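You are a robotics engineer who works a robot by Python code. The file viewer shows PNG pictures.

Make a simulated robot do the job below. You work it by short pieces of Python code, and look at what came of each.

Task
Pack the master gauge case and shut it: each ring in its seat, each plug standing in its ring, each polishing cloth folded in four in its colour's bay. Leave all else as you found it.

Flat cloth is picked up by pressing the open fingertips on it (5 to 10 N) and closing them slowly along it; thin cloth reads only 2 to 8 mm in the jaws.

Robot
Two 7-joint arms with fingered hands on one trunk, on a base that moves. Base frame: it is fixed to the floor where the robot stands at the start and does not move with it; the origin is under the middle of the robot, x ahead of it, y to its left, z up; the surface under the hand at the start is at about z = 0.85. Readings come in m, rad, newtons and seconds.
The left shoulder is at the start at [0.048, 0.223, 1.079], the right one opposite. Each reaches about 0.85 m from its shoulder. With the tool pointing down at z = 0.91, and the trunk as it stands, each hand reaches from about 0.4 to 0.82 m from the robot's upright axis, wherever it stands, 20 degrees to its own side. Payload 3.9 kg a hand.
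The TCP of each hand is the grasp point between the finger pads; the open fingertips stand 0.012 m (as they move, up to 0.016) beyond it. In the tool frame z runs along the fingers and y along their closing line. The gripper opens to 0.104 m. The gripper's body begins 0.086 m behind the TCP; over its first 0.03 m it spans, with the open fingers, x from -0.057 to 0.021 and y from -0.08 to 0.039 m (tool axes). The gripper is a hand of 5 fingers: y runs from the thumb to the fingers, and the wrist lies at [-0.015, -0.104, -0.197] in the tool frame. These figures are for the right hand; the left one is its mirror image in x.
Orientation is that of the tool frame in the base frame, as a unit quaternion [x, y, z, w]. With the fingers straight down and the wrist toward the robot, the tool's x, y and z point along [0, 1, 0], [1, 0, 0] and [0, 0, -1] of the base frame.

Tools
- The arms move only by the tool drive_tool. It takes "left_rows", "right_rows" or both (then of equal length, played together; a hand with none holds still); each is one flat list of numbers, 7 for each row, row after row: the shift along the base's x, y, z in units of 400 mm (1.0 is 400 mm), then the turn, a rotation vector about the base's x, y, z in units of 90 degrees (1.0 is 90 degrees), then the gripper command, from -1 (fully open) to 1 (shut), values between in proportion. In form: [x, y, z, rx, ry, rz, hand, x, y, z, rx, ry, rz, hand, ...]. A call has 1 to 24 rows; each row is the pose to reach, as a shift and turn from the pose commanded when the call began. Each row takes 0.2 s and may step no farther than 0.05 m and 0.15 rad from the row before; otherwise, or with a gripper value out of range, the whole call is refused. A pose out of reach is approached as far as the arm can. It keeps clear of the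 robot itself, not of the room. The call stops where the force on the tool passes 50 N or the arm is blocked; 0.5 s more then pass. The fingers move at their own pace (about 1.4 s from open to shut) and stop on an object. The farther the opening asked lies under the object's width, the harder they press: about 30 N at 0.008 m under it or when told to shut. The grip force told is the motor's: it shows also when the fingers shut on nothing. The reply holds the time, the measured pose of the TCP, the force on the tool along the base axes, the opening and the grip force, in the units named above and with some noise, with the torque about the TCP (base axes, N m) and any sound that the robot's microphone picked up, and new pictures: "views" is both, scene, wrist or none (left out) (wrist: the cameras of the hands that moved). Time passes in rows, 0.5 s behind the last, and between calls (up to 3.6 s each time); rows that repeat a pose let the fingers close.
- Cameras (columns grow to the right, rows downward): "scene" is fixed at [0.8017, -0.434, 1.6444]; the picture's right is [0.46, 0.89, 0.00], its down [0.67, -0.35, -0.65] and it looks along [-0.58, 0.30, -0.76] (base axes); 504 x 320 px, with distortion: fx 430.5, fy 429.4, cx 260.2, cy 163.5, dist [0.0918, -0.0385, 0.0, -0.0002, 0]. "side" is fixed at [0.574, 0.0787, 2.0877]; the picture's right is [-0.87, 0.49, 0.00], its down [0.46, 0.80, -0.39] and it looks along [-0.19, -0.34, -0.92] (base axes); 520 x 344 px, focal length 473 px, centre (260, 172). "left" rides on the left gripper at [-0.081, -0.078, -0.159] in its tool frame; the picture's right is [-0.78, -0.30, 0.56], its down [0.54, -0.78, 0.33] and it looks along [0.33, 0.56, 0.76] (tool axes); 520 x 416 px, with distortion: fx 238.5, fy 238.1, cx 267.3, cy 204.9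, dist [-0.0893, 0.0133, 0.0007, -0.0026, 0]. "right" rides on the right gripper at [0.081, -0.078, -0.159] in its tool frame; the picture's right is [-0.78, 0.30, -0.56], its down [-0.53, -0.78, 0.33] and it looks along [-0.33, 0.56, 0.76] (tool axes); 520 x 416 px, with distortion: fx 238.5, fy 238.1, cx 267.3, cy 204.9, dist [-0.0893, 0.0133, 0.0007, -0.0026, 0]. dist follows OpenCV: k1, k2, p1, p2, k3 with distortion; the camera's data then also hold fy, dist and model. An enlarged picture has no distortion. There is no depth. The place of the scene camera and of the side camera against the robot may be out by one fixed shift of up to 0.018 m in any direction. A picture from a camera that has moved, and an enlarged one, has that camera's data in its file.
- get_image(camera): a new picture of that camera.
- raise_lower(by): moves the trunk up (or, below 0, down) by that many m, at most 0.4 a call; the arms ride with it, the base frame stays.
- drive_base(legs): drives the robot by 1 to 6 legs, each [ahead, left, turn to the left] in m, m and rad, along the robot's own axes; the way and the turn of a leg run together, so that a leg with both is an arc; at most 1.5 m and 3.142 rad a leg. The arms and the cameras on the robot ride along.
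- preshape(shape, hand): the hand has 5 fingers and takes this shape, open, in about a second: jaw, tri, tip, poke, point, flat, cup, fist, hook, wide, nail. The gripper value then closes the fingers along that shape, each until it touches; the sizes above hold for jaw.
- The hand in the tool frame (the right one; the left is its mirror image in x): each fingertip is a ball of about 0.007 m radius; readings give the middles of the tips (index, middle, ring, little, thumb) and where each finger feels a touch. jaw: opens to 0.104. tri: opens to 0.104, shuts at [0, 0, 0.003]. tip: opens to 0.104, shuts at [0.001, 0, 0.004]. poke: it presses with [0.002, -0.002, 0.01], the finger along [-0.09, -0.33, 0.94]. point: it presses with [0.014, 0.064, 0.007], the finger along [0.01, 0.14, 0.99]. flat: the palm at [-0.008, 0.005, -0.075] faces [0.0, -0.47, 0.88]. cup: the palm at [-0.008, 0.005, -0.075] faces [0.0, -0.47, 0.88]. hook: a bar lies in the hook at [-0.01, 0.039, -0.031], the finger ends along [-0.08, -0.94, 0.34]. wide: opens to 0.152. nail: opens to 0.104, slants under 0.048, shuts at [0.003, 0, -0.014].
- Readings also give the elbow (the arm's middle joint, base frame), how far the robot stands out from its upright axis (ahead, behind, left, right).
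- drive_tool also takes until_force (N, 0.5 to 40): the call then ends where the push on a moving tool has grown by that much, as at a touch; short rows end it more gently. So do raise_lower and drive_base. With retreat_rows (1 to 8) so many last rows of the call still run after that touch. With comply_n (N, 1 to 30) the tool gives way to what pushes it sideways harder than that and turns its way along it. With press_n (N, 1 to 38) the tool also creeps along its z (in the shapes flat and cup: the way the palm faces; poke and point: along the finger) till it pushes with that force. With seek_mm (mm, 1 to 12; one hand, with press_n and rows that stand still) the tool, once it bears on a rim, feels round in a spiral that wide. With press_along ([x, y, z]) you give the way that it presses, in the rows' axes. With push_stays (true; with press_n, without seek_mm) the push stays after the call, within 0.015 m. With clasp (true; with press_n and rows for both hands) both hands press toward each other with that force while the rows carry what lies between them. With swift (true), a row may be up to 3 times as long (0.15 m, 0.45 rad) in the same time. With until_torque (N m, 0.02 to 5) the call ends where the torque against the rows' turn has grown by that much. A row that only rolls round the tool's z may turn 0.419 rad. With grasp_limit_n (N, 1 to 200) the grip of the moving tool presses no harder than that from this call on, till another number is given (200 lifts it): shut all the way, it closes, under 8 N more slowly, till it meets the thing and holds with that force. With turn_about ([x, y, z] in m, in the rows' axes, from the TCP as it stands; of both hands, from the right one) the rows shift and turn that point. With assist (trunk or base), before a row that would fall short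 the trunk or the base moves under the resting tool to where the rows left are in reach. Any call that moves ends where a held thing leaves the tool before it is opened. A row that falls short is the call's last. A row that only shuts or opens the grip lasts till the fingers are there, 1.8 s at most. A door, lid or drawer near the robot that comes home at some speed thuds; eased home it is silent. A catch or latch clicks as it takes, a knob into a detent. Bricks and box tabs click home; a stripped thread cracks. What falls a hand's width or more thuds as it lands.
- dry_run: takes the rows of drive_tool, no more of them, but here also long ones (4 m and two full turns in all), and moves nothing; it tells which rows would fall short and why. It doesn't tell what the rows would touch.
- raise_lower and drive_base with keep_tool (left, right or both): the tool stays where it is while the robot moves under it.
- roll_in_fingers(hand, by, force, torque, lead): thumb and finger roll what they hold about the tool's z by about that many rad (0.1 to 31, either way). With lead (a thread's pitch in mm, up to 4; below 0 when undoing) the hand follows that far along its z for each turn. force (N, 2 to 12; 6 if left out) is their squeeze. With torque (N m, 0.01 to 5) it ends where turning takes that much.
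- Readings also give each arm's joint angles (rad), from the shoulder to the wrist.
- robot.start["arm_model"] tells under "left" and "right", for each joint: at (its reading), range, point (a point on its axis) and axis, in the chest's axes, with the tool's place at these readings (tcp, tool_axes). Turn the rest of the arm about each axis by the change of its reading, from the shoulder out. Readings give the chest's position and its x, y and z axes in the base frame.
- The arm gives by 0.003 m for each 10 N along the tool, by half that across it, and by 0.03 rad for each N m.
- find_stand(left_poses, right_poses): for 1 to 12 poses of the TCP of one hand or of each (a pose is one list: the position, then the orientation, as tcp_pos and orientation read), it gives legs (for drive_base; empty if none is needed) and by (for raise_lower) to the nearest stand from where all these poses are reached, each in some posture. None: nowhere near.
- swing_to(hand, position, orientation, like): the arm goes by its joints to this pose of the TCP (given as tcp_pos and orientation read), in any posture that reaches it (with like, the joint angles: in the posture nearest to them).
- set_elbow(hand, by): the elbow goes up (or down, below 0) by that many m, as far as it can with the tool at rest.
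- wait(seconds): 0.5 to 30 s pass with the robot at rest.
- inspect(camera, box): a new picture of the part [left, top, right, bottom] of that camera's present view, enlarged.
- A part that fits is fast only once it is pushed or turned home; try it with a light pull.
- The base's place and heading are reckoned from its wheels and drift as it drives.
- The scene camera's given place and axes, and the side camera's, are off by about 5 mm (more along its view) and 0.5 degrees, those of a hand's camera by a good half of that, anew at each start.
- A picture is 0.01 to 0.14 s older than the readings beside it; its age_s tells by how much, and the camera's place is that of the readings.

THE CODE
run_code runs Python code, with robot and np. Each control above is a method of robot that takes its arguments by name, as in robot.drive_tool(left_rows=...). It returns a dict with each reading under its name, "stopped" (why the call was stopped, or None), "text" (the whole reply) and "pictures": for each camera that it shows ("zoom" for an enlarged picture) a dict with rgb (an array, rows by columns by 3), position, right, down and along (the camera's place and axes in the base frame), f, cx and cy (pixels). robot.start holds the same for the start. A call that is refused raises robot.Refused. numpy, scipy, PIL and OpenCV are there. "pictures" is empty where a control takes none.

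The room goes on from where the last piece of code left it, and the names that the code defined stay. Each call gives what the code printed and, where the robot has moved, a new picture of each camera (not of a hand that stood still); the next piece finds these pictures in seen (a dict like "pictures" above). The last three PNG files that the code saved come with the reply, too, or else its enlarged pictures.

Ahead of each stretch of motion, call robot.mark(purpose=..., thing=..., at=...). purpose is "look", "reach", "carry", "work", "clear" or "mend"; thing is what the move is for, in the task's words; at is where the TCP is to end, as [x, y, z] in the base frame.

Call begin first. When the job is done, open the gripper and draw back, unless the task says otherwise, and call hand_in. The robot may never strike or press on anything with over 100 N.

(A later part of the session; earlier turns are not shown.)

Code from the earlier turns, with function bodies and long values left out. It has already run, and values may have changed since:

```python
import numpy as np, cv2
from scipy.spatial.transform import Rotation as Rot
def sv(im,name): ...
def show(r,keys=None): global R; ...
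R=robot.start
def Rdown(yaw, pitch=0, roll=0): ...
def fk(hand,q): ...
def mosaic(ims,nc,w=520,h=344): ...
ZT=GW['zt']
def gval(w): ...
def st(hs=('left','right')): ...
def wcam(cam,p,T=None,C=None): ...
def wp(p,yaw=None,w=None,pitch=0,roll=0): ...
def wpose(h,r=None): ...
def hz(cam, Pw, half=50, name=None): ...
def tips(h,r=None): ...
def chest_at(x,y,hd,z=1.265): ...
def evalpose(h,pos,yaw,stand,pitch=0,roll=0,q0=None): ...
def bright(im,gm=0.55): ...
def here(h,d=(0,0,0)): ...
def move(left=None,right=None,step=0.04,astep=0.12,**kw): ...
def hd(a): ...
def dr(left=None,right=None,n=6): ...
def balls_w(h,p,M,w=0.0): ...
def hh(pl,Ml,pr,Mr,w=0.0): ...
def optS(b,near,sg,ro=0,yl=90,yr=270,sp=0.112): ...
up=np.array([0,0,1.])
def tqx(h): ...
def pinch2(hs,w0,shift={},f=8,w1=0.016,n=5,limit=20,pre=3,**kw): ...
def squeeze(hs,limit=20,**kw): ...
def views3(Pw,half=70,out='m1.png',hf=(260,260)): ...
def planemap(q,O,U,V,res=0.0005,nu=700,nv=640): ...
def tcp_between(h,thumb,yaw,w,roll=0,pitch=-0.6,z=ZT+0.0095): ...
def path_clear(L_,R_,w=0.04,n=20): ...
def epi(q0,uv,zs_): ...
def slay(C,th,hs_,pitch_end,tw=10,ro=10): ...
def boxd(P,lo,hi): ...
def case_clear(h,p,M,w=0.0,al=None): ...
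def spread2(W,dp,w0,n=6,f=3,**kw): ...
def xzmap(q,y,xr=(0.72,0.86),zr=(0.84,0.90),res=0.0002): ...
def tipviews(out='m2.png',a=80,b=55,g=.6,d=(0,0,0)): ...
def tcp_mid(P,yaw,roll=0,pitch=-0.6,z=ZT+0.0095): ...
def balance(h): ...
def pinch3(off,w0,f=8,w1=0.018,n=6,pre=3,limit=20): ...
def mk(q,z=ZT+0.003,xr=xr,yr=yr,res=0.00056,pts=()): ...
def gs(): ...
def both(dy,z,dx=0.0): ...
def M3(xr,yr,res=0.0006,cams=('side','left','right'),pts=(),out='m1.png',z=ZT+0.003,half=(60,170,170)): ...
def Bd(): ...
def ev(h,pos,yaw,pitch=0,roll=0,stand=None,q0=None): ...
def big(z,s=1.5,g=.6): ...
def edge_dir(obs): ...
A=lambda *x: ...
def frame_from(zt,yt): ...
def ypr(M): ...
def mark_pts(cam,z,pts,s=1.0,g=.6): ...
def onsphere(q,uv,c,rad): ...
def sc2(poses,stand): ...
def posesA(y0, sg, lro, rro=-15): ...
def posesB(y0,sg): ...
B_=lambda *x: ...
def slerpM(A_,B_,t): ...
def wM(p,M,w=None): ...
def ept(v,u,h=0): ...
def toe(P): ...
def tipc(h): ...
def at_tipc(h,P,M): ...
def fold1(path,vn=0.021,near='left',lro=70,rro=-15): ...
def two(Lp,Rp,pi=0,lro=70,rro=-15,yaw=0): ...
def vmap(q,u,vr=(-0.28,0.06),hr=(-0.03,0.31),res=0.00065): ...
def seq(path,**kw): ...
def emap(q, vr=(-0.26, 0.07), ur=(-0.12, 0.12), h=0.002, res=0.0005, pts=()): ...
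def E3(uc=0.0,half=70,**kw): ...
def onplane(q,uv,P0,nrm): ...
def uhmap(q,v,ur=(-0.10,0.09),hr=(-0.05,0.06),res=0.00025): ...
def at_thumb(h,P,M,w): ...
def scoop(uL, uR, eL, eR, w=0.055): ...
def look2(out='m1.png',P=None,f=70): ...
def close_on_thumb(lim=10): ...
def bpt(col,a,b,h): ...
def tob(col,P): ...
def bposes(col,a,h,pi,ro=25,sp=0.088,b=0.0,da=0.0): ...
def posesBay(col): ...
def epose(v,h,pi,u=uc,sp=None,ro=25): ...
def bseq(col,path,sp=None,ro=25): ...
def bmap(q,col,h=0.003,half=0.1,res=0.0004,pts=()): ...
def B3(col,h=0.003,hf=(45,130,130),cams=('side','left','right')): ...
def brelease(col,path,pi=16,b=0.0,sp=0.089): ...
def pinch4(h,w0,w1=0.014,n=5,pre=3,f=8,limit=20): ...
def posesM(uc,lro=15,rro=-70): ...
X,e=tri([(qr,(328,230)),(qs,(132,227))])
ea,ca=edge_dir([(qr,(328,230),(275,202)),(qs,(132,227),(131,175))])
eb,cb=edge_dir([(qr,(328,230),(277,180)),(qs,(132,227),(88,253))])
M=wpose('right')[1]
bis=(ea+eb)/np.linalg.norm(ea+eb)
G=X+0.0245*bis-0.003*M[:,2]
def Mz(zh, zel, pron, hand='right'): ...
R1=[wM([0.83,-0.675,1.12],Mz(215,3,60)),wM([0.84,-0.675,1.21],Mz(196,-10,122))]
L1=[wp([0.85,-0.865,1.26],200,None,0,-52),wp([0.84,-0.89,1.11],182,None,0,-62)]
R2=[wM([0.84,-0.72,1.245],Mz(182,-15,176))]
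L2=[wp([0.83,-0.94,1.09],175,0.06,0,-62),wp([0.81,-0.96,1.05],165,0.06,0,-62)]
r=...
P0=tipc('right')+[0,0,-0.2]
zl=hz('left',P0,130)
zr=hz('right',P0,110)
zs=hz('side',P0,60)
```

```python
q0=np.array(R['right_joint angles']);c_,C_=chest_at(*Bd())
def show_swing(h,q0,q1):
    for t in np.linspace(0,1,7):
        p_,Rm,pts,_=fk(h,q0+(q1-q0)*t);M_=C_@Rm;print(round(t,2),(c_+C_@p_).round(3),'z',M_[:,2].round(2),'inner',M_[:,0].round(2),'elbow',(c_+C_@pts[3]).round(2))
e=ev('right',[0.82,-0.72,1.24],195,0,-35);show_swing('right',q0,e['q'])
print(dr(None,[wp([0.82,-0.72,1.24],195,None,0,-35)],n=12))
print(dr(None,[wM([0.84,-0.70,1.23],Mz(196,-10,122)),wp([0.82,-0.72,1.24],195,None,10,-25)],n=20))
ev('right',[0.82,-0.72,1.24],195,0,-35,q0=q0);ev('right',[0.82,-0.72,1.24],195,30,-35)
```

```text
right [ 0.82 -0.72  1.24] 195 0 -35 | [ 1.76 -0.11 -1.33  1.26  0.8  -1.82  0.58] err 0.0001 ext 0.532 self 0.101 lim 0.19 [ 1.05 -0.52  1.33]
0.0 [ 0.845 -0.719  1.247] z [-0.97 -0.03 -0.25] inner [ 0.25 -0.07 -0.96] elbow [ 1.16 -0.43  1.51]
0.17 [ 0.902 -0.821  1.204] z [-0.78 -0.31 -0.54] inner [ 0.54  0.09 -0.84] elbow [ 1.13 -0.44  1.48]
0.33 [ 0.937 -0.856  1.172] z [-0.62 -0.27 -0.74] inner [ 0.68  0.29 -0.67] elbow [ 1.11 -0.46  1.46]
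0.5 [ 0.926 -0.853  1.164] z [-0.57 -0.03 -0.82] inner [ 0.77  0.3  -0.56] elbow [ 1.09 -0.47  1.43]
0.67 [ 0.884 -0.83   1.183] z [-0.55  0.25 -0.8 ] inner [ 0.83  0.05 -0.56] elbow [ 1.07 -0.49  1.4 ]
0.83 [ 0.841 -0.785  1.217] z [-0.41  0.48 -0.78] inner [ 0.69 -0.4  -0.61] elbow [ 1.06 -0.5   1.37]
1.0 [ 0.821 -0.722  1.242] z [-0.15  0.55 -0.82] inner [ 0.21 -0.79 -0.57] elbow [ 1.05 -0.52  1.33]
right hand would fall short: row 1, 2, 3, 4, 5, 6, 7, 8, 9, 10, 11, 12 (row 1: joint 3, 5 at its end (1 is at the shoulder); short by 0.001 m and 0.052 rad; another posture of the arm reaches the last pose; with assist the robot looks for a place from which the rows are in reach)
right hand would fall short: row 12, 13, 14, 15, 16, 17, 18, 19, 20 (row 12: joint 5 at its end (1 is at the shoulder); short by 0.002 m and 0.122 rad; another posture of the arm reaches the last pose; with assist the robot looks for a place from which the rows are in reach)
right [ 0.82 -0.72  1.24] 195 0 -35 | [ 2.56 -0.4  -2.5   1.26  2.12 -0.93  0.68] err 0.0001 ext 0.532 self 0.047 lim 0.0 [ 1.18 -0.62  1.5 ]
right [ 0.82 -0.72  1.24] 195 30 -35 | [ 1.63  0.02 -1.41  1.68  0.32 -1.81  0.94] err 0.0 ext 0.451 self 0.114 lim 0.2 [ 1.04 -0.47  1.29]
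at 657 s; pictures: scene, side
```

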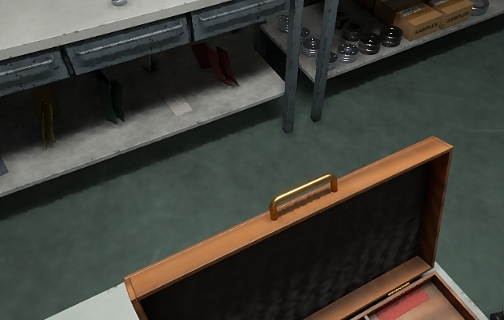

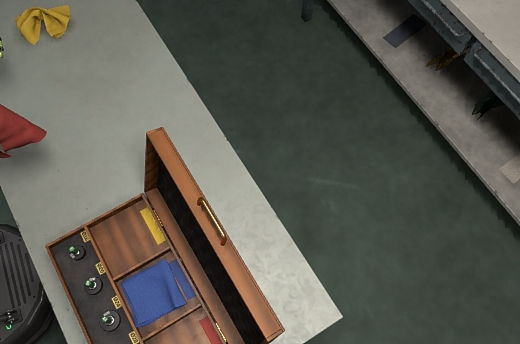

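```python
tg=[0.80,-0.69,1.215];e=ev('right',tg,200,0,-32);show_swing('right',q0,e['q'])
P_,M_,_=wp(tg,200,None,0,-32)
robot.mark(purpose='work',thing='red polishing cloth',at=P_.tolist())
try:
    r=show(robot.swing_to(hand='right',position=P_.tolist(),orientation=Rot.from_matrix(M_).as_quat().tolist(),like=[float(v) for v in e['q']]));gs();print(R['right_joint angles'])
except robot.Refused as ex: print('refused',ex)
```

```text
right [ 0.8   -0.69   1.215] 200 0 -32 | [ 1.69  0.03 -1.33  1.36  0.81 -1.69  0.53] err 0.0 ext 0.516 self 0.114 lim 0.31 [ 1.05 -0.47  1.31]
0.0 [ 0.845 -0.719  1.247] z [-0.97 -0.03 -0.25] inner [ 0.25 -0.07 -0.96] elbow [ 1.16 -0.43  1.51]
0.17 [ 0.902 -0.816  1.204] z [-0.78 -0.32 -0.53] inner [ 0.54  0.07 -0.84] elbow [ 1.13 -0.43  1.48]
0.33 [ 0.939 -0.85   1.173] z [-0.61 -0.31 -0.73] inner [ 0.69  0.25 -0.68] elbow [ 1.1  -0.44  1.45]
0.5 [ 0.929 -0.844  1.16 ] z [-0.55 -0.1  -0.83] inner [ 0.79  0.27 -0.56] elbow [ 1.08 -0.45  1.42]
0.67 [ 0.884 -0.816  1.171] z [-0.53  0.17 -0.83] inner [ 0.85  0.04 -0.53] elbow [ 1.07 -0.46  1.38]
0.83 [ 0.832 -0.764  1.195] z [-0.41  0.4  -0.82] inner [ 0.73 -0.39 -0.56] elbow [ 1.05 -0.46  1.35]
1.0 [ 0.8   -0.69   1.214] z [-0.18  0.49 -0.85] inner [ 0.29 -0.8  -0.53] elbow [ 1.04 -0.47  1.31]
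refused it found no way there; nothing moved
at 657 s; pictures: scene, side
```

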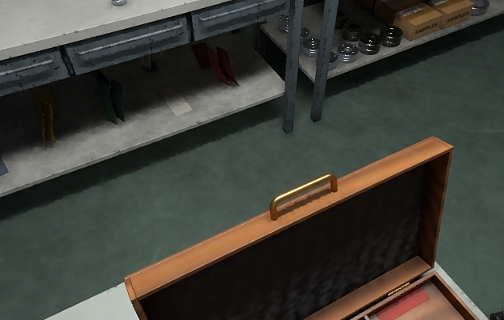

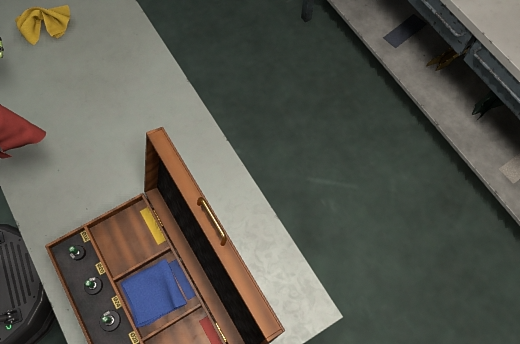

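```python
P0=tipc('right')+[0,0,-0.17]
zl=hz('left',P0,130);zr=hz('right',P0,120);zs=hz('side',P0,60)
sv(mosaic([big(z,1,.55) for z in(zl,zr,zs)],3,h=417),'m1.png')
```

```text
at 657 s; pictures: m1.png
```

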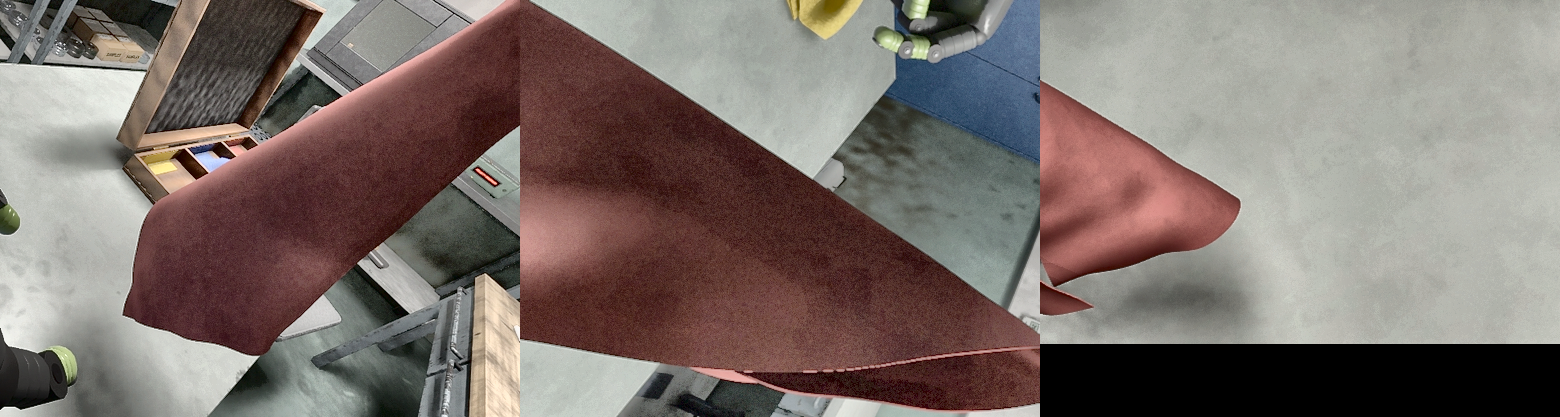

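```python
z0=here('right')[2];res=[]
for x_ in(0.80,0.85):
  for y_ in(-0.72,-0.64):
    for z_ in(1.19,1.21):
      for yw in(195,215):
        for pi in(0,15):
          for ro in(-32,-45):
            e=evalpose('right',[x_,y_,z_],yw,Bd(),pi,ro)
            if e['err']>0.001 or e['lim']<0.15: continue
            Pp=np.array([c_+C_@fk('right',q0+(e['q']-q0)*t)[0] for t in np.linspace(0,1,13)])
            res.append((min(z0,z_)-Pp[:,2].min(),Pp[:,0].max(),Pp[:,1].min(),(x_,y_,z_,yw,pi,ro),e['q']))
res.sort(key=lambda t:t[0])
for r_ in res[:14]:print(np.round(r_[:3],3),r_[3],r_[4])
```

```text
[ 0.033  0.954 -0.836] (0.8, -0.64, 1.19, 215, 0, -32) [ 1.62  0.28 -1.33  1.6   0.87 -1.49  0.34]
[ 0.038  0.948 -0.856] (0.8, -0.72, 1.19, 215, 0, -32) [ 1.64  0.06 -1.35  1.44  0.83 -1.52  0.39]
[ 0.041  0.951 -0.837] (0.8, -0.64, 1.21, 215, 0, -32) [ 1.65  0.28 -1.31  1.58  0.9  -1.51  0.31]
[ 0.042  0.932 -0.858] (0.8, -0.72, 1.19, 195, 0, -32) [ 1.66 -0.09 -1.36  1.24  0.75 -1.73  0.61]
[ 0.044  0.944 -0.836] (0.8, -0.64, 1.19, 195, 0, -32) [ 1.64  0.14 -1.35  1.45  0.78 -1.72  0.58]
[ 0.044  0.946 -0.861] (0.8, -0.72, 1.21, 215, 0, -32) [ 1.67  0.05 -1.32  1.41  0.86 -1.53  0.37]
[ 0.045  0.975 -0.83 ] (0.8, -0.64, 1.19, 215, 15, -32) [ 1.55  0.4  -1.34  1.8   0.64 -1.36  0.55]
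[ 0.049  0.989 -0.828] (0.85, -0.64, 1.19, 215, 0, -32) [ 1.63  0.34 -1.32  1.8   0.88 -1.59  0.45]
[ 0.052  0.93  -0.861] (0.8, -0.72, 1.21, 195, 0, -32) [ 1.69 -0.1  -1.34  1.22  0.77 -1.74  0.58]
[ 0.054  0.975 -0.832] (0.8, -0.64, 1.21, 215, 15, -32) [ 1.59  0.39 -1.32  1.79  0.68 -1.38  0.52]
[ 0.054  0.941 -0.837] (0.8, -0.64, 1.21, 195, 0, -32) [ 1.68  0.13 -1.34  1.43  0.81 -1.73  0.56]
[ 0.056  0.974 -0.847] (0.8, -0.72, 1.19, 215, 15, -32) [ 1.58  0.17 -1.37  1.66  0.6  -1.42  0.62]
[ 0.058  0.958 -0.827] (0.8, -0.64, 1.19, 215, 0, -45) [ 1.65  0.24 -1.43  1.66  0.7  -1.55  0.35]
[ 0.059  0.984 -0.843] (0.85, -0.72, 1.19, 215, 0, -32) [ 1.65  0.11 -1.35  1.64  0.85 -1.63  0.52]
at 657 s; pictures: none, as the robot has not moved
```

```python
tg=[0.80,-0.72,1.19];e=ev('right',tg,198,0,-32)
P_,M_,_=wp(tg,198,None,0,-32)
robot.mark(purpose='work',thing='red polishing cloth',at=P_.tolist())
try:
    r=show(robot.swing_to(hand='right',position=P_.tolist(),orientation=Rot.from_matrix(M_).as_quat().tolist(),like=[float(v) for v in e['q']]));gs();print(R['right_joint angles'])
except robot.Refused as ex: print('refused',ex)
```

```text
right [ 0.8  -0.72  1.19] 198 0 -32 | [ 1.66 -0.07 -1.36  1.28  0.76 -1.7   0.58] err 0.0 ext 0.529 self 0.106 lim 0.31 [ 1.04 -0.5   1.3 ]
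refused it found no way there; nothing moved
at 657 s; pictures: scene, side
```

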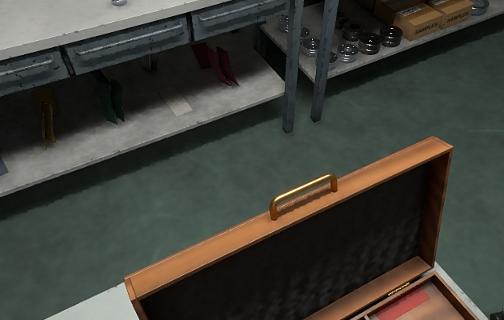

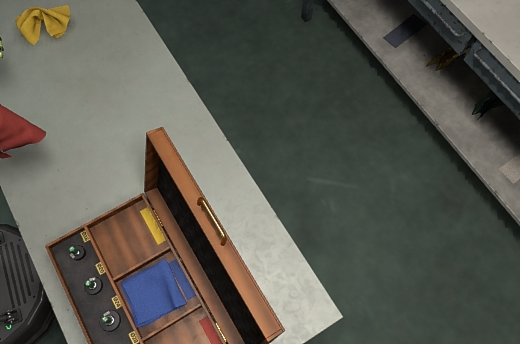

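```python
P0=tipc('right')+[0,0,-0.17]
zl=hz('left',P0,130);zr=hz('right',P0,120);zs=hz('side',P0,60)
sv(mosaic([big(z,1,.55) for z in(zl,zr,zs)],3,h=417),'m1.png')
```

```text
at 657 s; pictures: m1.png
```

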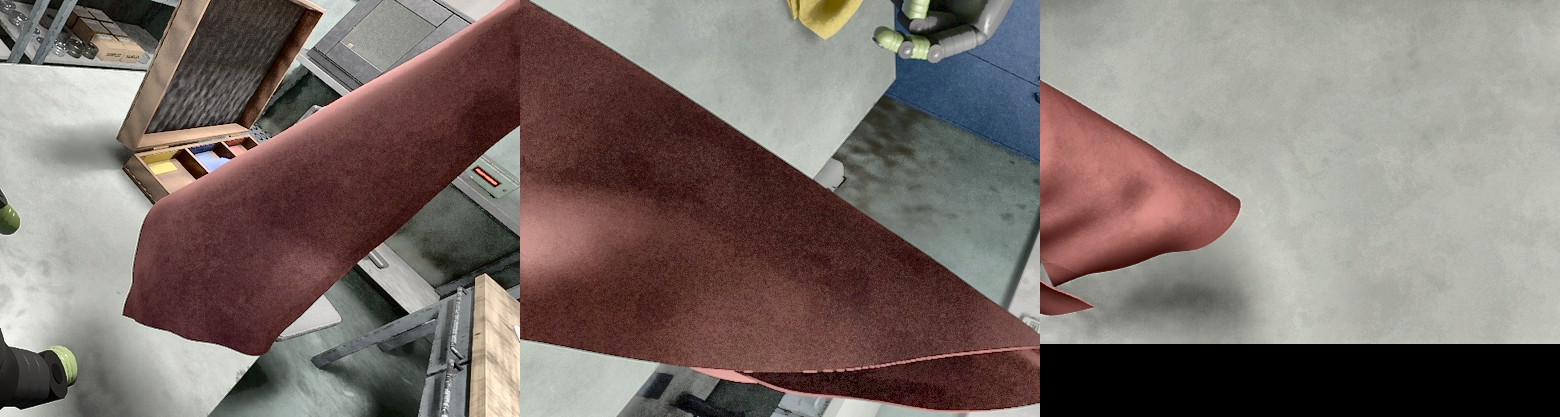

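```python
tg=np.array([0.80,-0.72,1.225]);e=ev('right',tg,198,0,-32);q1=e['q'];p0=here('right')
def jpath(mix,n=12):
    out=[]
    for t in np.linspace(0,1,n+1)[1:]:
        p_,Rm,_,_=fk('right',q0+(q1-q0)*t);P=c_+C_@p_;out.append(wM(P*mix+(1-mix)*(p0+(tg-p0)*t),C_@Rm))
    return out
for mix in(0,0.5,1.0): print(mix,dr(None,jpath(mix),n=24))
```

```text
right [ 0.8   -0.72   1.225] 198 0 -32 | [ 1.72 -0.08 -1.32  1.23  0.8  -1.72  0.54] err 0.0001 ext 0.537 self 0.104 lim 0.29 [ 1.05 -0.51  1.32]
0 every row is in reach
0.5 every row is in reach
1.0 every row is in reach
at 657 s; pictures: scene, side
```

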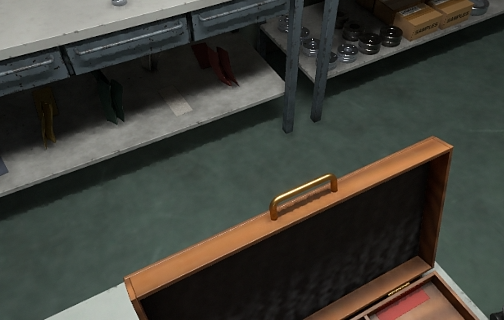

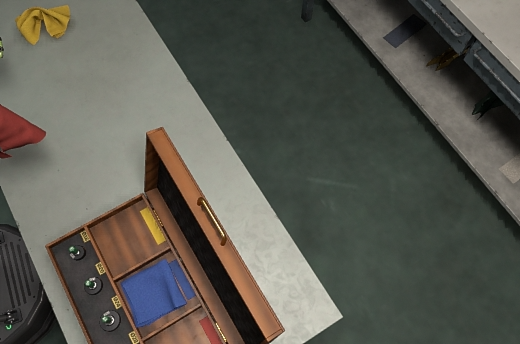

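```python
R_=jpath(0.25)
robot.mark(purpose='work',thing='red polishing cloth',at=R_[-1][0].tolist())
r=move(right=R_,step=0.02,astep=0.085,quiet=True);gs();print(R['right_joint angles'])
```

```text
left [ 0.8108 -0.9587  1.0506] w 0.0588 g 0.2 tips d [-0.0004  0.0751  0.0009] F [1.0, -0.8, 0.2]
right [ 0.7979 -0.7216  1.2273] w 0.0 g 4.6 tips d [0.0023 0.0143 0.0011] F [-0.7, 0.3, 1.3]
[2.114, -0.091, -1.873, 1.241, 1.368, -1.358, 0.733]
at 665 s; pictures: scene, right, side
```

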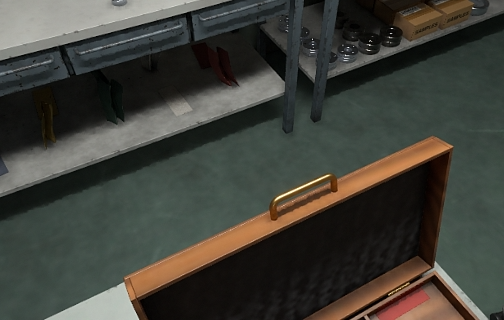

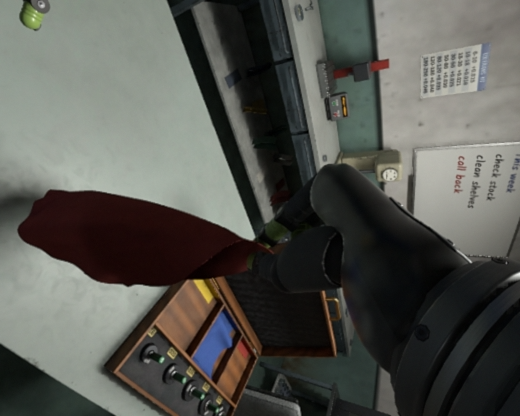

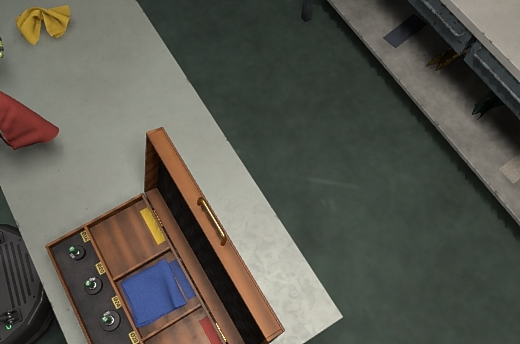

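```python
P0=tipc('right')+[0,0,-0.17]
zl=hz('left',P0,130);zr=hz('right',P0,120);zs=hz('side',P0,60)
sv(mosaic([big(z,1,.55) for z in(zl,zr,zs)],3,h=417),'m1.png')
```

```text
at 669 s; pictures: m1.png
```

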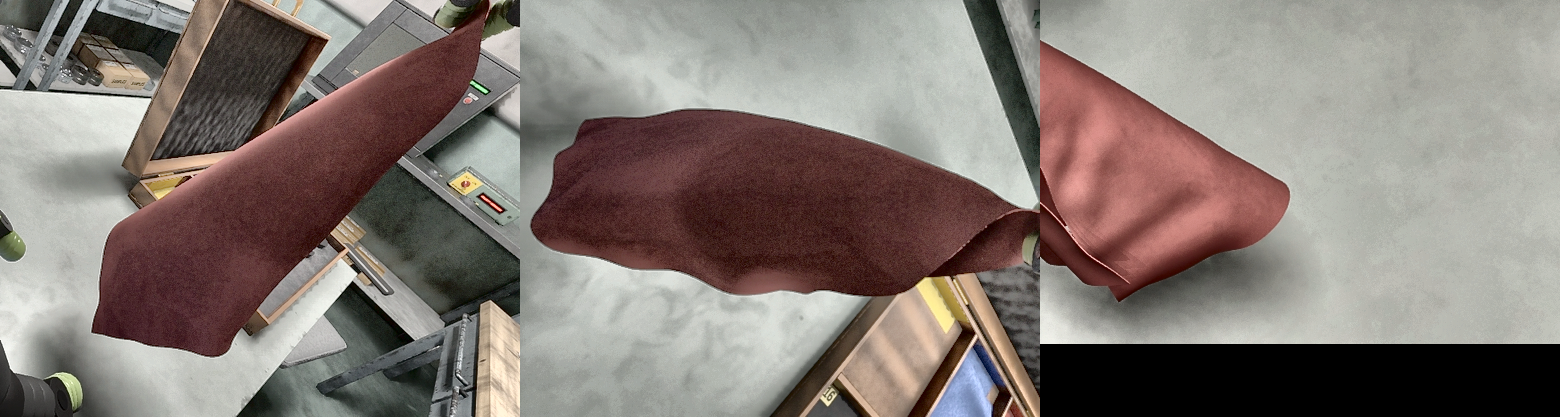

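```python
R_=[wp([0.89,-0.68,1.225],186,None,0,-32),wp([0.965,-0.652,1.205],182,None,0,-32),wp([0.935,-0.666,1.165],182,None,0,-32),wp([0.86,-0.70,1.085],186,None,0,-30),wp([0.765,-0.745,0.965],205,None,5,-22),wp([0.715,-0.77,0.895],228,None,10,-12)]
print(path_clear([wp(here('left'))],R_,0.06))
robot.mark(purpose='mend',thing='red polishing cloth',at=R_[-1][0].tolist())
r=move(right=R_,step=0.02,astep=0.085,quiet=True);gs();print(R['right_joint angles'])
Q=M3((0.68,1.02),(-0.86,-0.54),0.00062,half=(70,200,260))
sv(mosaic([big(q,1,.6) for q in Q.values()],3,h=416),'m2.png')
```

```text
0.11516114717909409
left [ 0.8108 -0.9585  1.0507] w 0.0588 g 0.1 tips d [-0.0004  0.0751  0.0009] F [0.2, -0.8, 0.3]
right [ 0.7151 -0.7686  0.8942] w 0.0 g 5.0 tips d [0.0023 0.0143 0.0011] F [0.2, -1.1, -0.1]
[1.243, -0.061, -1.663, 0.756, 1.166, -0.45, 0.017]
at 677 s; pictures: scene, right, side, m1.png, m2.png
```

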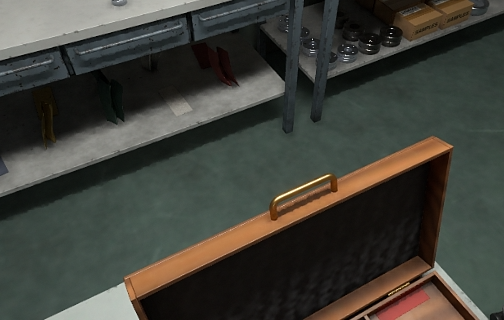

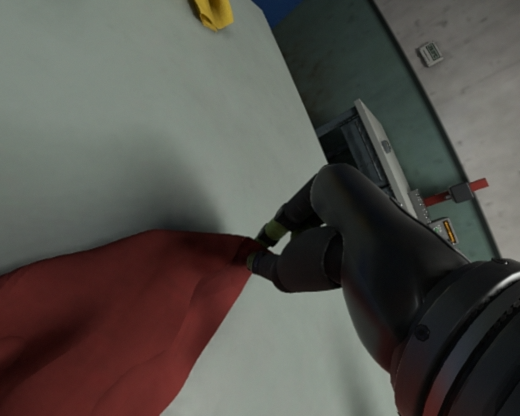

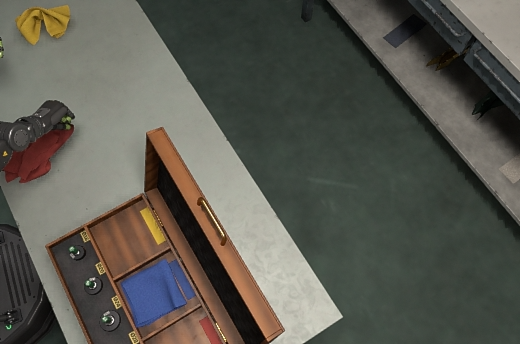

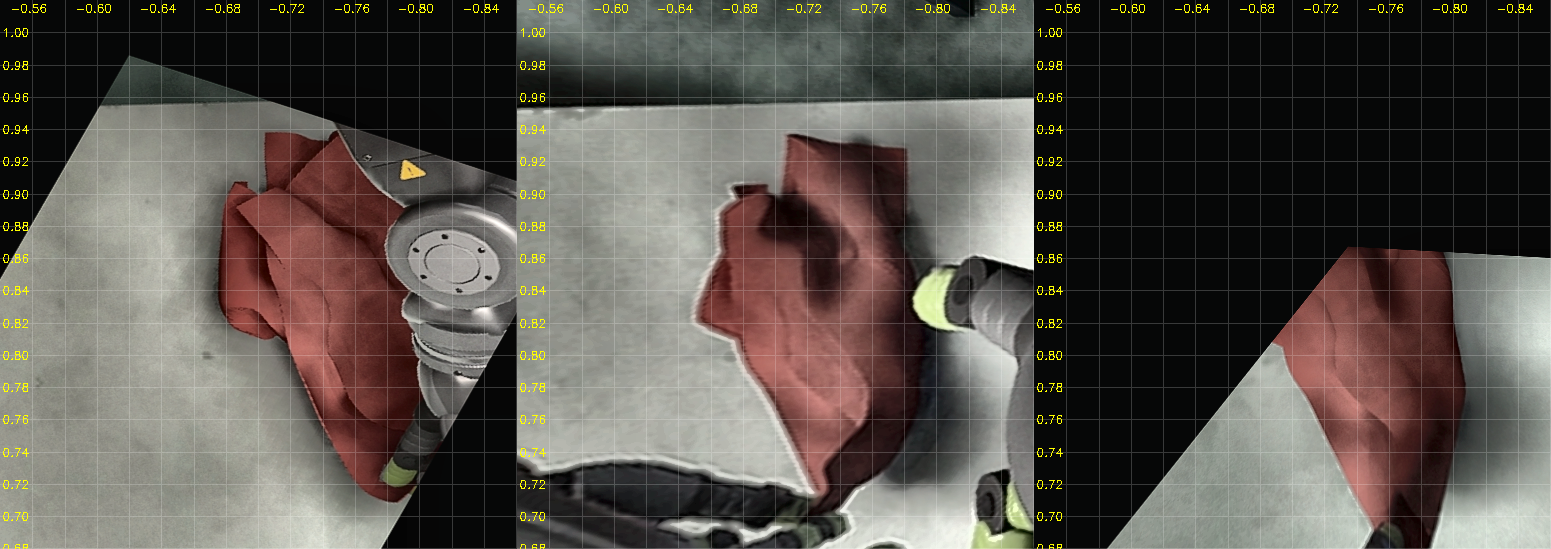

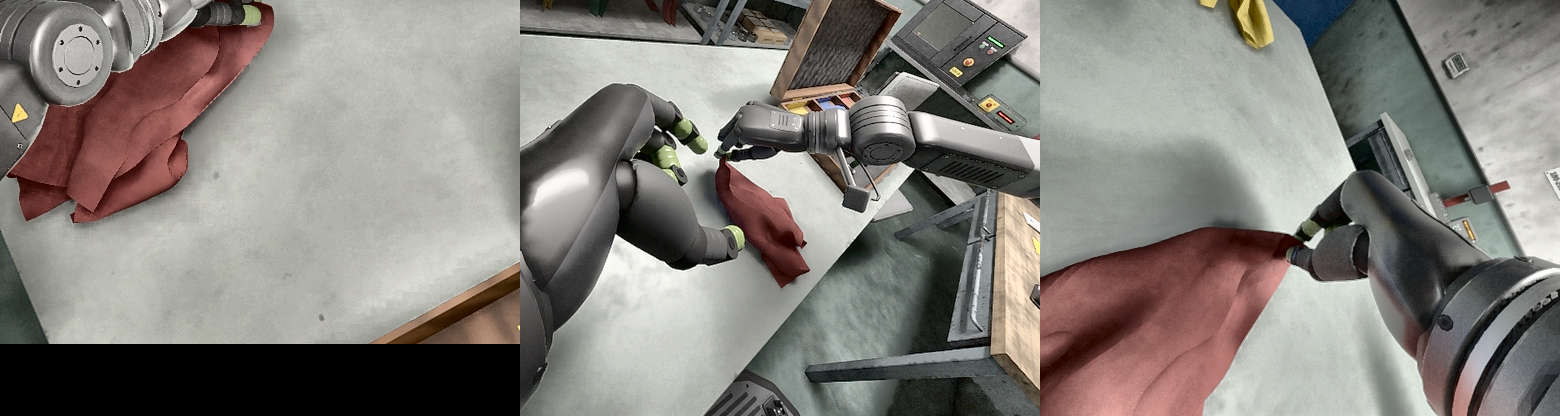

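```python
P0=np.array([0.875,-0.70,0.86])
zs=hz('side',P0,36);zl=hz('left',P0,42)
sv(np.hstack([big(zs,1.5,.8),big(zl,1.5,.7)[50:566]]),'m1.png')
qs,ql=wcam('side',zs),wcam('left',zl)
sv(np.hstack([mk(q,ZT+0.008,(0.78,0.96),(-0.80,-0.64),0.0003) for q in(qs,ql)]),'m2.png')
```

```text
at 677 s; pictures: m1.png, m2.png
```

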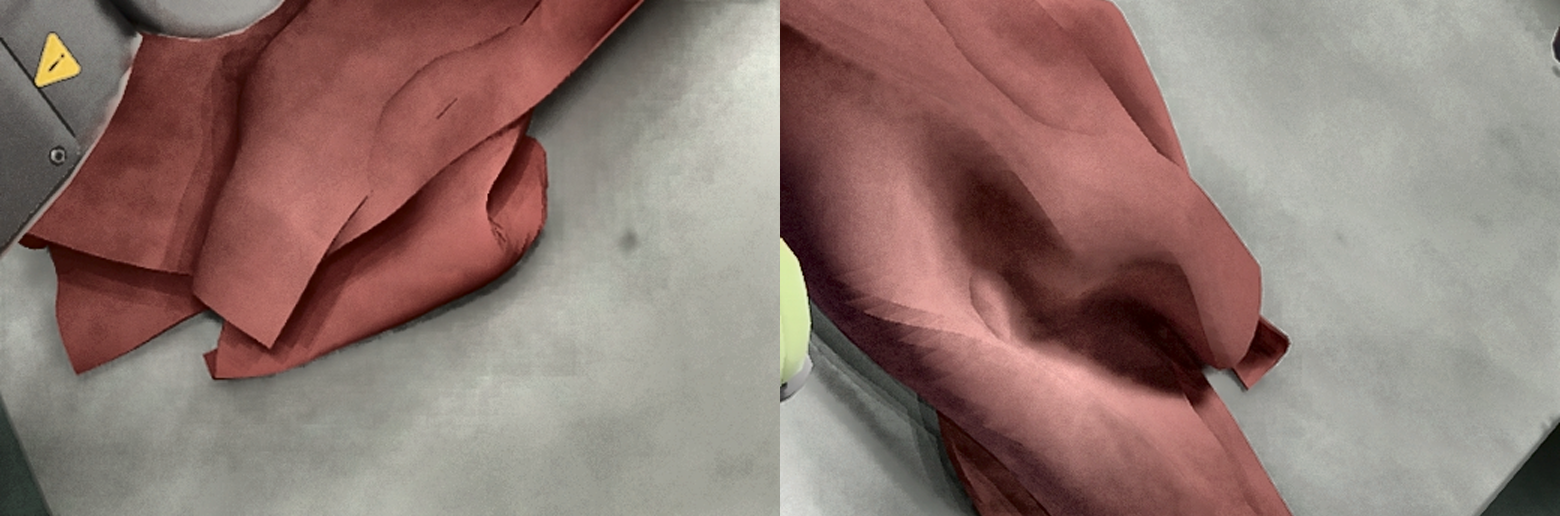

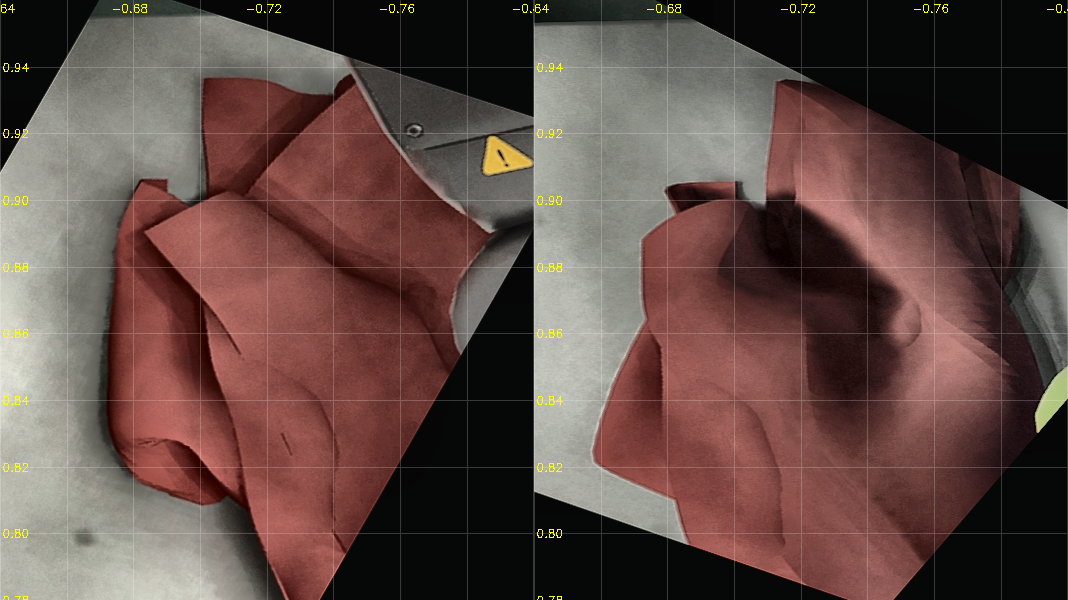

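```python
import inspect as _insp
Q=M3((0.68,0.99),(-0.90,-0.60),res=0.0006,pts=list(tips('right')[[0,4]]))
ims=[bright(robot.get_image(camera=c)['pictures'][c]['rgb'],.75) for c in('scene','side','left','right')]
sv(mosaic(ims,2,h=416),'m2.png')
views3([0.85,-0.73,ZT+0.01],half=50,out='m3.png',hf=(120,200))
st()
```

```text
left tcp [ 0.8431 -0.9566  1.0507] yaw 162.5 z [ 0.268  0.845 -0.464] F [0.2, -0.8, 0.3] w 0.0588 grip 0.1 elbow [1.1793, -1.2274, 1.1744] q [0.84, 1.138, -0.946, 1.349, 2.477, -0.89, -0.14]
right tcp [ 0.7548 -0.7632  0.8942] yaw -134.6 z [-0.268  0.022 -0.963] F [0.2, -1.1, -0.1] w 0.0 grip 5.0 elbow [1.108, -0.5082, 1.1603] q [1.243, -0.061, -1.663, 0.756, 1.166, -0.45, 0.017]
right joints allow a turn about the tool's z of: [0.0, 0.0] | robot x, y, heading: [1.394, -0.7398, 2.984] | chest position: [1.419, -0.7482, 1.2654]
at 677 s; pictures: m1.png, m2.png, m3.png
```

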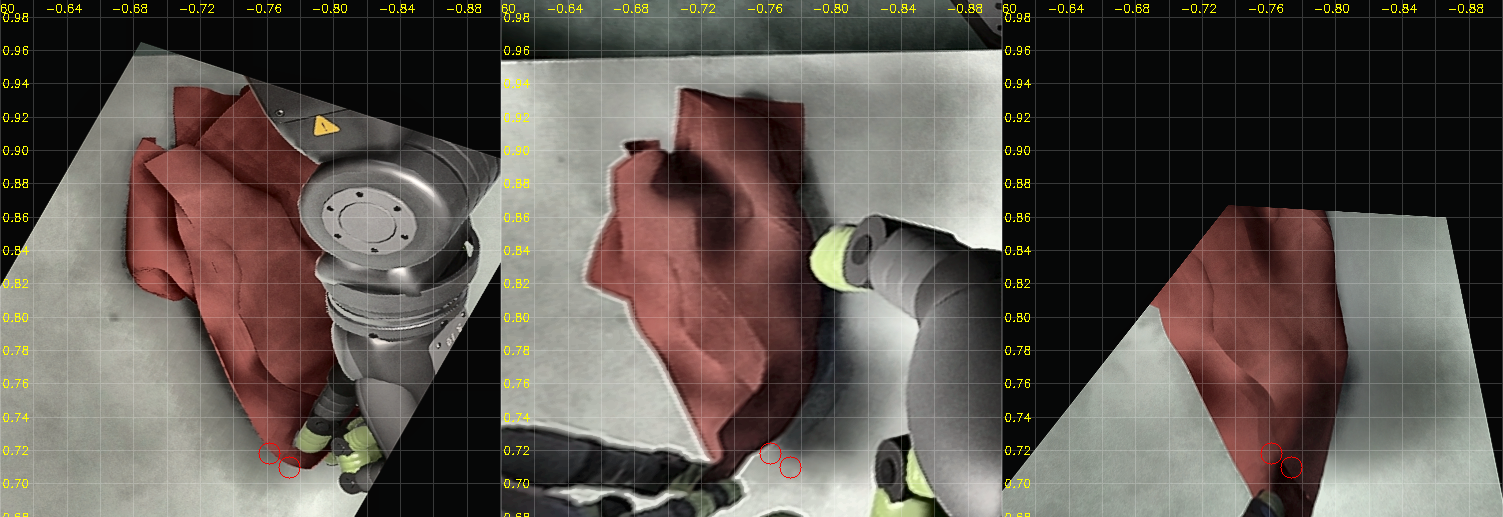

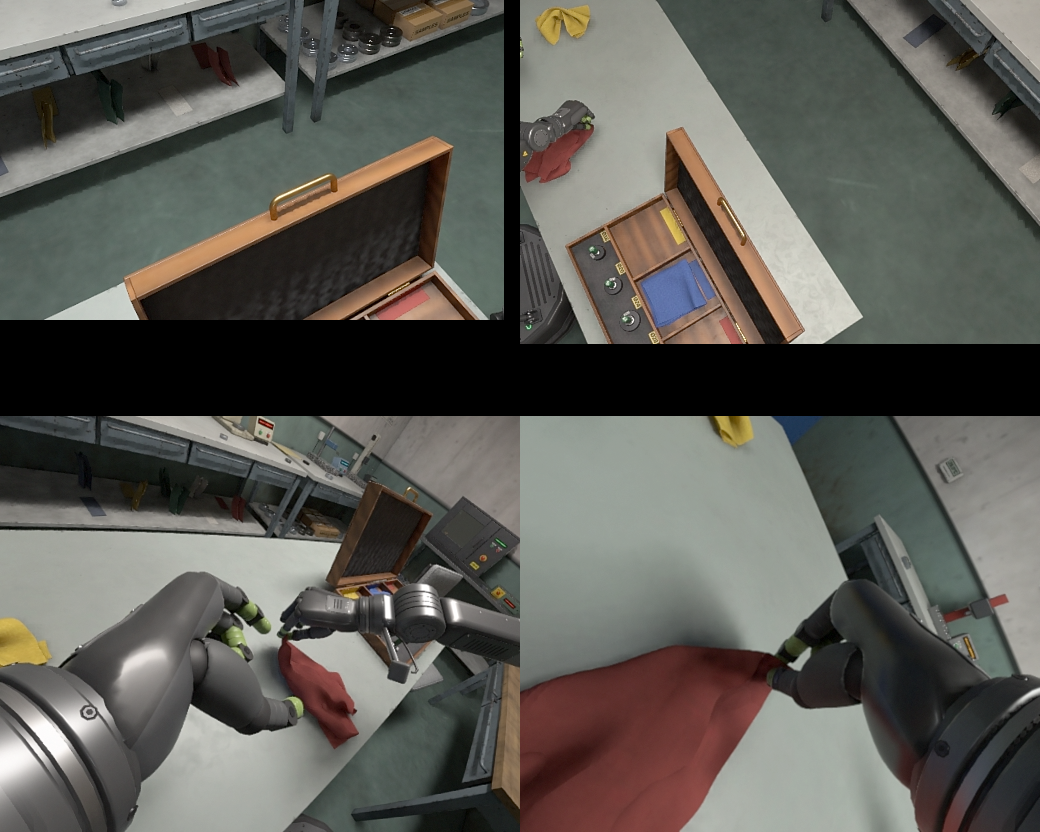

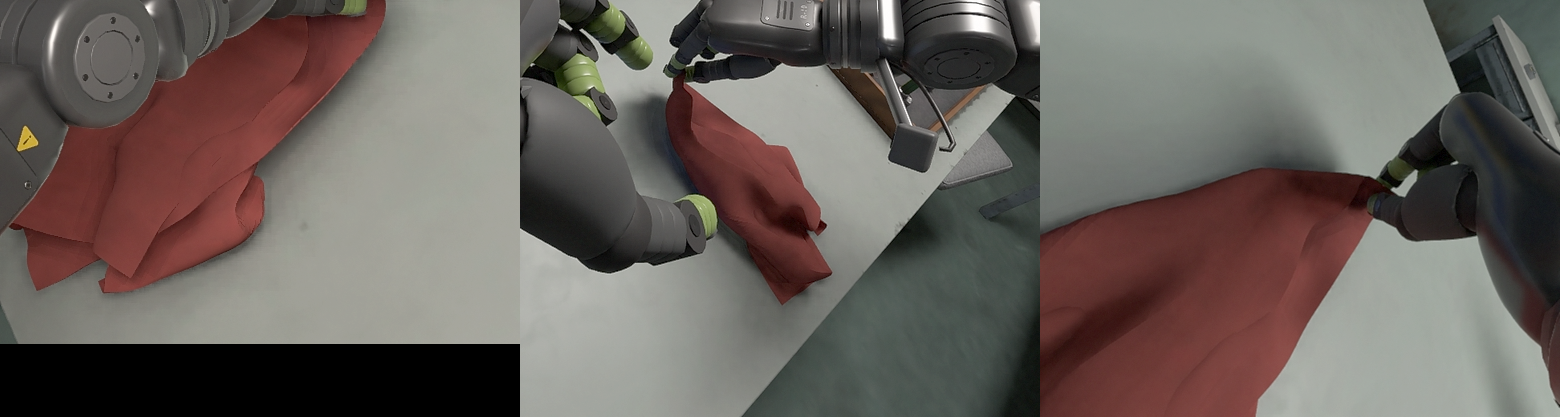

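```python
pr,Mr=wpose('right');print(pr.round(4),ypr(Mr))
mid=np.array([0.880,-0.727])
for yl,rl in((75,0),(90,0),(105,0),(120,0),(105,10),(90,15)):
    Ml=Rdown(yl,-0.6,rl);pl=tcp_mid(mid,yl,rl)
    print(yl,rl,'hh now',round(hh(pl,Ml,pr,Mr,0.04),3),[ (yr_,rr_,round(hh(pl,Ml,at_tipc('right',tipc('right'),Rdown(yr_,pp_,rr_)),Rdown(yr_,pp_,rr_),0.04),3)) for yr_,pp_,rr_ in((250,10,-5),(270,10,-15),(270,10,0),(270,25,-10),(228,10,10))])
    ev('left',pl,yl,-0.6,rl)
for yr_,pp_,rr_ in((250,10,-5),(270,10,-15),(270,10,0),(270,25,-10),(228,10,10)): ev('right',pr,yr_,pp_,rr_,q0=np.array(R['right_joint_angles']) if 'right_joint_angles' in R else None)
print([k for k in R])
```

```text
[ 0.7151 -0.7686  0.8942] (np.float64(227.7), np.float64(10.1), np.float64(-11.9))
75 0 hh now -0.035 [(250, -5, np.float64(0.017)), (270, -15, np.float64(0.026)), (270, 0, np.float64(0.057)), (270, -10, np.float64(0.034)), (228, 10, np.float64(0.014))]
left [ 0.88  -0.727  0.863] 75 -0.6 0 | [ 0.88  0.41 -1.04  1.26  1.48 -1.25 -1.13] err 0.0001 ext 0.533 self 0.138 lim 0.76 [ 1.06 -1.03  1.08]
90 0 hh now -0.036 [(250, -5, np.float64(0.024)), (270, -15, np.float64(0.031)), (270, 0, np.float64(0.064)), (270, -10, np.float64(0.041)), (228, 10, np.float64(0.023))]
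left [ 0.88  -0.727  0.863] 90 -0.6 0 | [ 0.88  0.5  -1.12  1.4   1.41 -1.06 -0.8 ] err 0.0001 ext 0.508 self 0.147 lim 0.9 [ 1.07 -1.05  1.08]
105 0 hh now -0.034 [(250, -5, np.float64(0.028)), (270, -15, np.float64(0.037)), (270, 0, np.float64(0.068)), (270, -10, np.float64(0.051)), (228, 10, np.float64(0.031))]
left [ 0.88  -0.727  0.863] 105 -0.6 0 | [ 0.93  0.57 -1.27  1.52  1.28 -0.87 -0.39] err 0.0001 ext 0.484 self 0.156 lim 0.97 [ 1.07 -1.08  1.1 ]
120 0 hh now -0.029 [(250, -5, np.float64(0.032)), (270, -15, np.float64(0.039)), (270, 0, np.float64(0.075)), (270, -10, np.float64(0.055)), (228, 10, np.float64(0.039))]
left [ 0.88  -0.727  0.863] 120 -0.6 0 | [ 1.01  0.61 -1.44  1.62  1.03 -0.77  0.13] err 0.0001 ext 0.463 self 0.161 lim 0.89 [ 1.06 -1.09  1.12]
105 10 hh now -0.036 [(250, -5, np.float64(0.024)), (270, -15, np.float64(0.031)), (270, 0, np.float64(0.067)), (270, -10, np.float64(0.047)), (228, 10, np.float64(0.033))]
left [ 0.881 -0.727  0.862] 105 -0.6 10 | [ 1.06  0.62 -1.52  1.65  1.04 -0.71 -0.13] err 0.0001 ext 0.457 self 0.163 lim 0.86 [ 1.05 -1.09  1.13]
90 15 hh now -0.036 [(250, -5, np.float64(0.023)), (270, -15, np.float64(0.028)), (270, 0, np.float64(0.07)), (270, -10, np.float64(0.044)), (228, 10, np.float64(0.033))]
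left [ 0.881 -0.727  0.862] 90 -0.6 15 | [ 1.01  0.63 -1.44  1.62  1.21 -0.72 -0.59] err 0.0001 ext 0.463 self 0.162 lim 0.89 [ 1.06 -1.09  1.12]
right [ 0.715 -0.769  0.894] 250 10 -5 | [ 1.18 -0.3  -0.66  0.14  1.33 -0.83 -1.37] err 0.0157 ext 0.631 self 0.082 lim 0.1 [ 1.07 -0.57  1.16]
right [ 0.715 -0.769  0.894] 270 10 -15 | [ 1.18 -0.29 -0.62  0.13  1.37 -0.93 -1.77] err 0.024 ext 0.631 self 0.083 lim 0.1 [ 1.06 -0.57  1.16]
right [ 0.715 -0.769  0.894] 270 10 0 | [ 1.2  -0.28 -0.63  0.13  1.37 -1.04 -1.61] err 0.0575 ext 0.631 self 0.084 lim 0.09 [ 1.06 -0.56  1.17]
right [ 0.715 -0.769  0.894] 270 25 -10 | [ 1.13 -0.23 -0.45  0.13  1.51 -1.01 -1.9 ] err 0.0397 ext 0.631 self 0.086 lim 0.1 [ 1.07 -0.55  1.15]
right [ 0.715 -0.769  0.894] 228 10 10 | [ 1.17 -0.29 -0.67  0.14  1.32 -0.77 -0.95] err 0.0122 ext 0.631 self 0.082 lim 0.1 [ 1.07 -0.57  1.16]
['stopped', 'text', 'time', 'left_tcp_pos', 'left_orientation', 'left_contact_force', 'left_torque', 'left_gripper_width', 'left_grip_force', 'left_shape', 'left_fingertips', 'left_joint angles', 'left_elbow', 'right_tcp_pos', 'right_orientation', 'right_contact_force', 'right_torque', 'right_gripper_width', 'right_grip_force', 'right_shape', 'right_fingertips', 'right_joint angles', 'right_elbow', "right joints allow a turn about the tool's z of", 'trunk travel left (down, up)', 'robot x, y, heading', 'stands out', 'chest position', 'chest axes', 'pictures']
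at 677 s; pictures: none, as the robot has not moved
```

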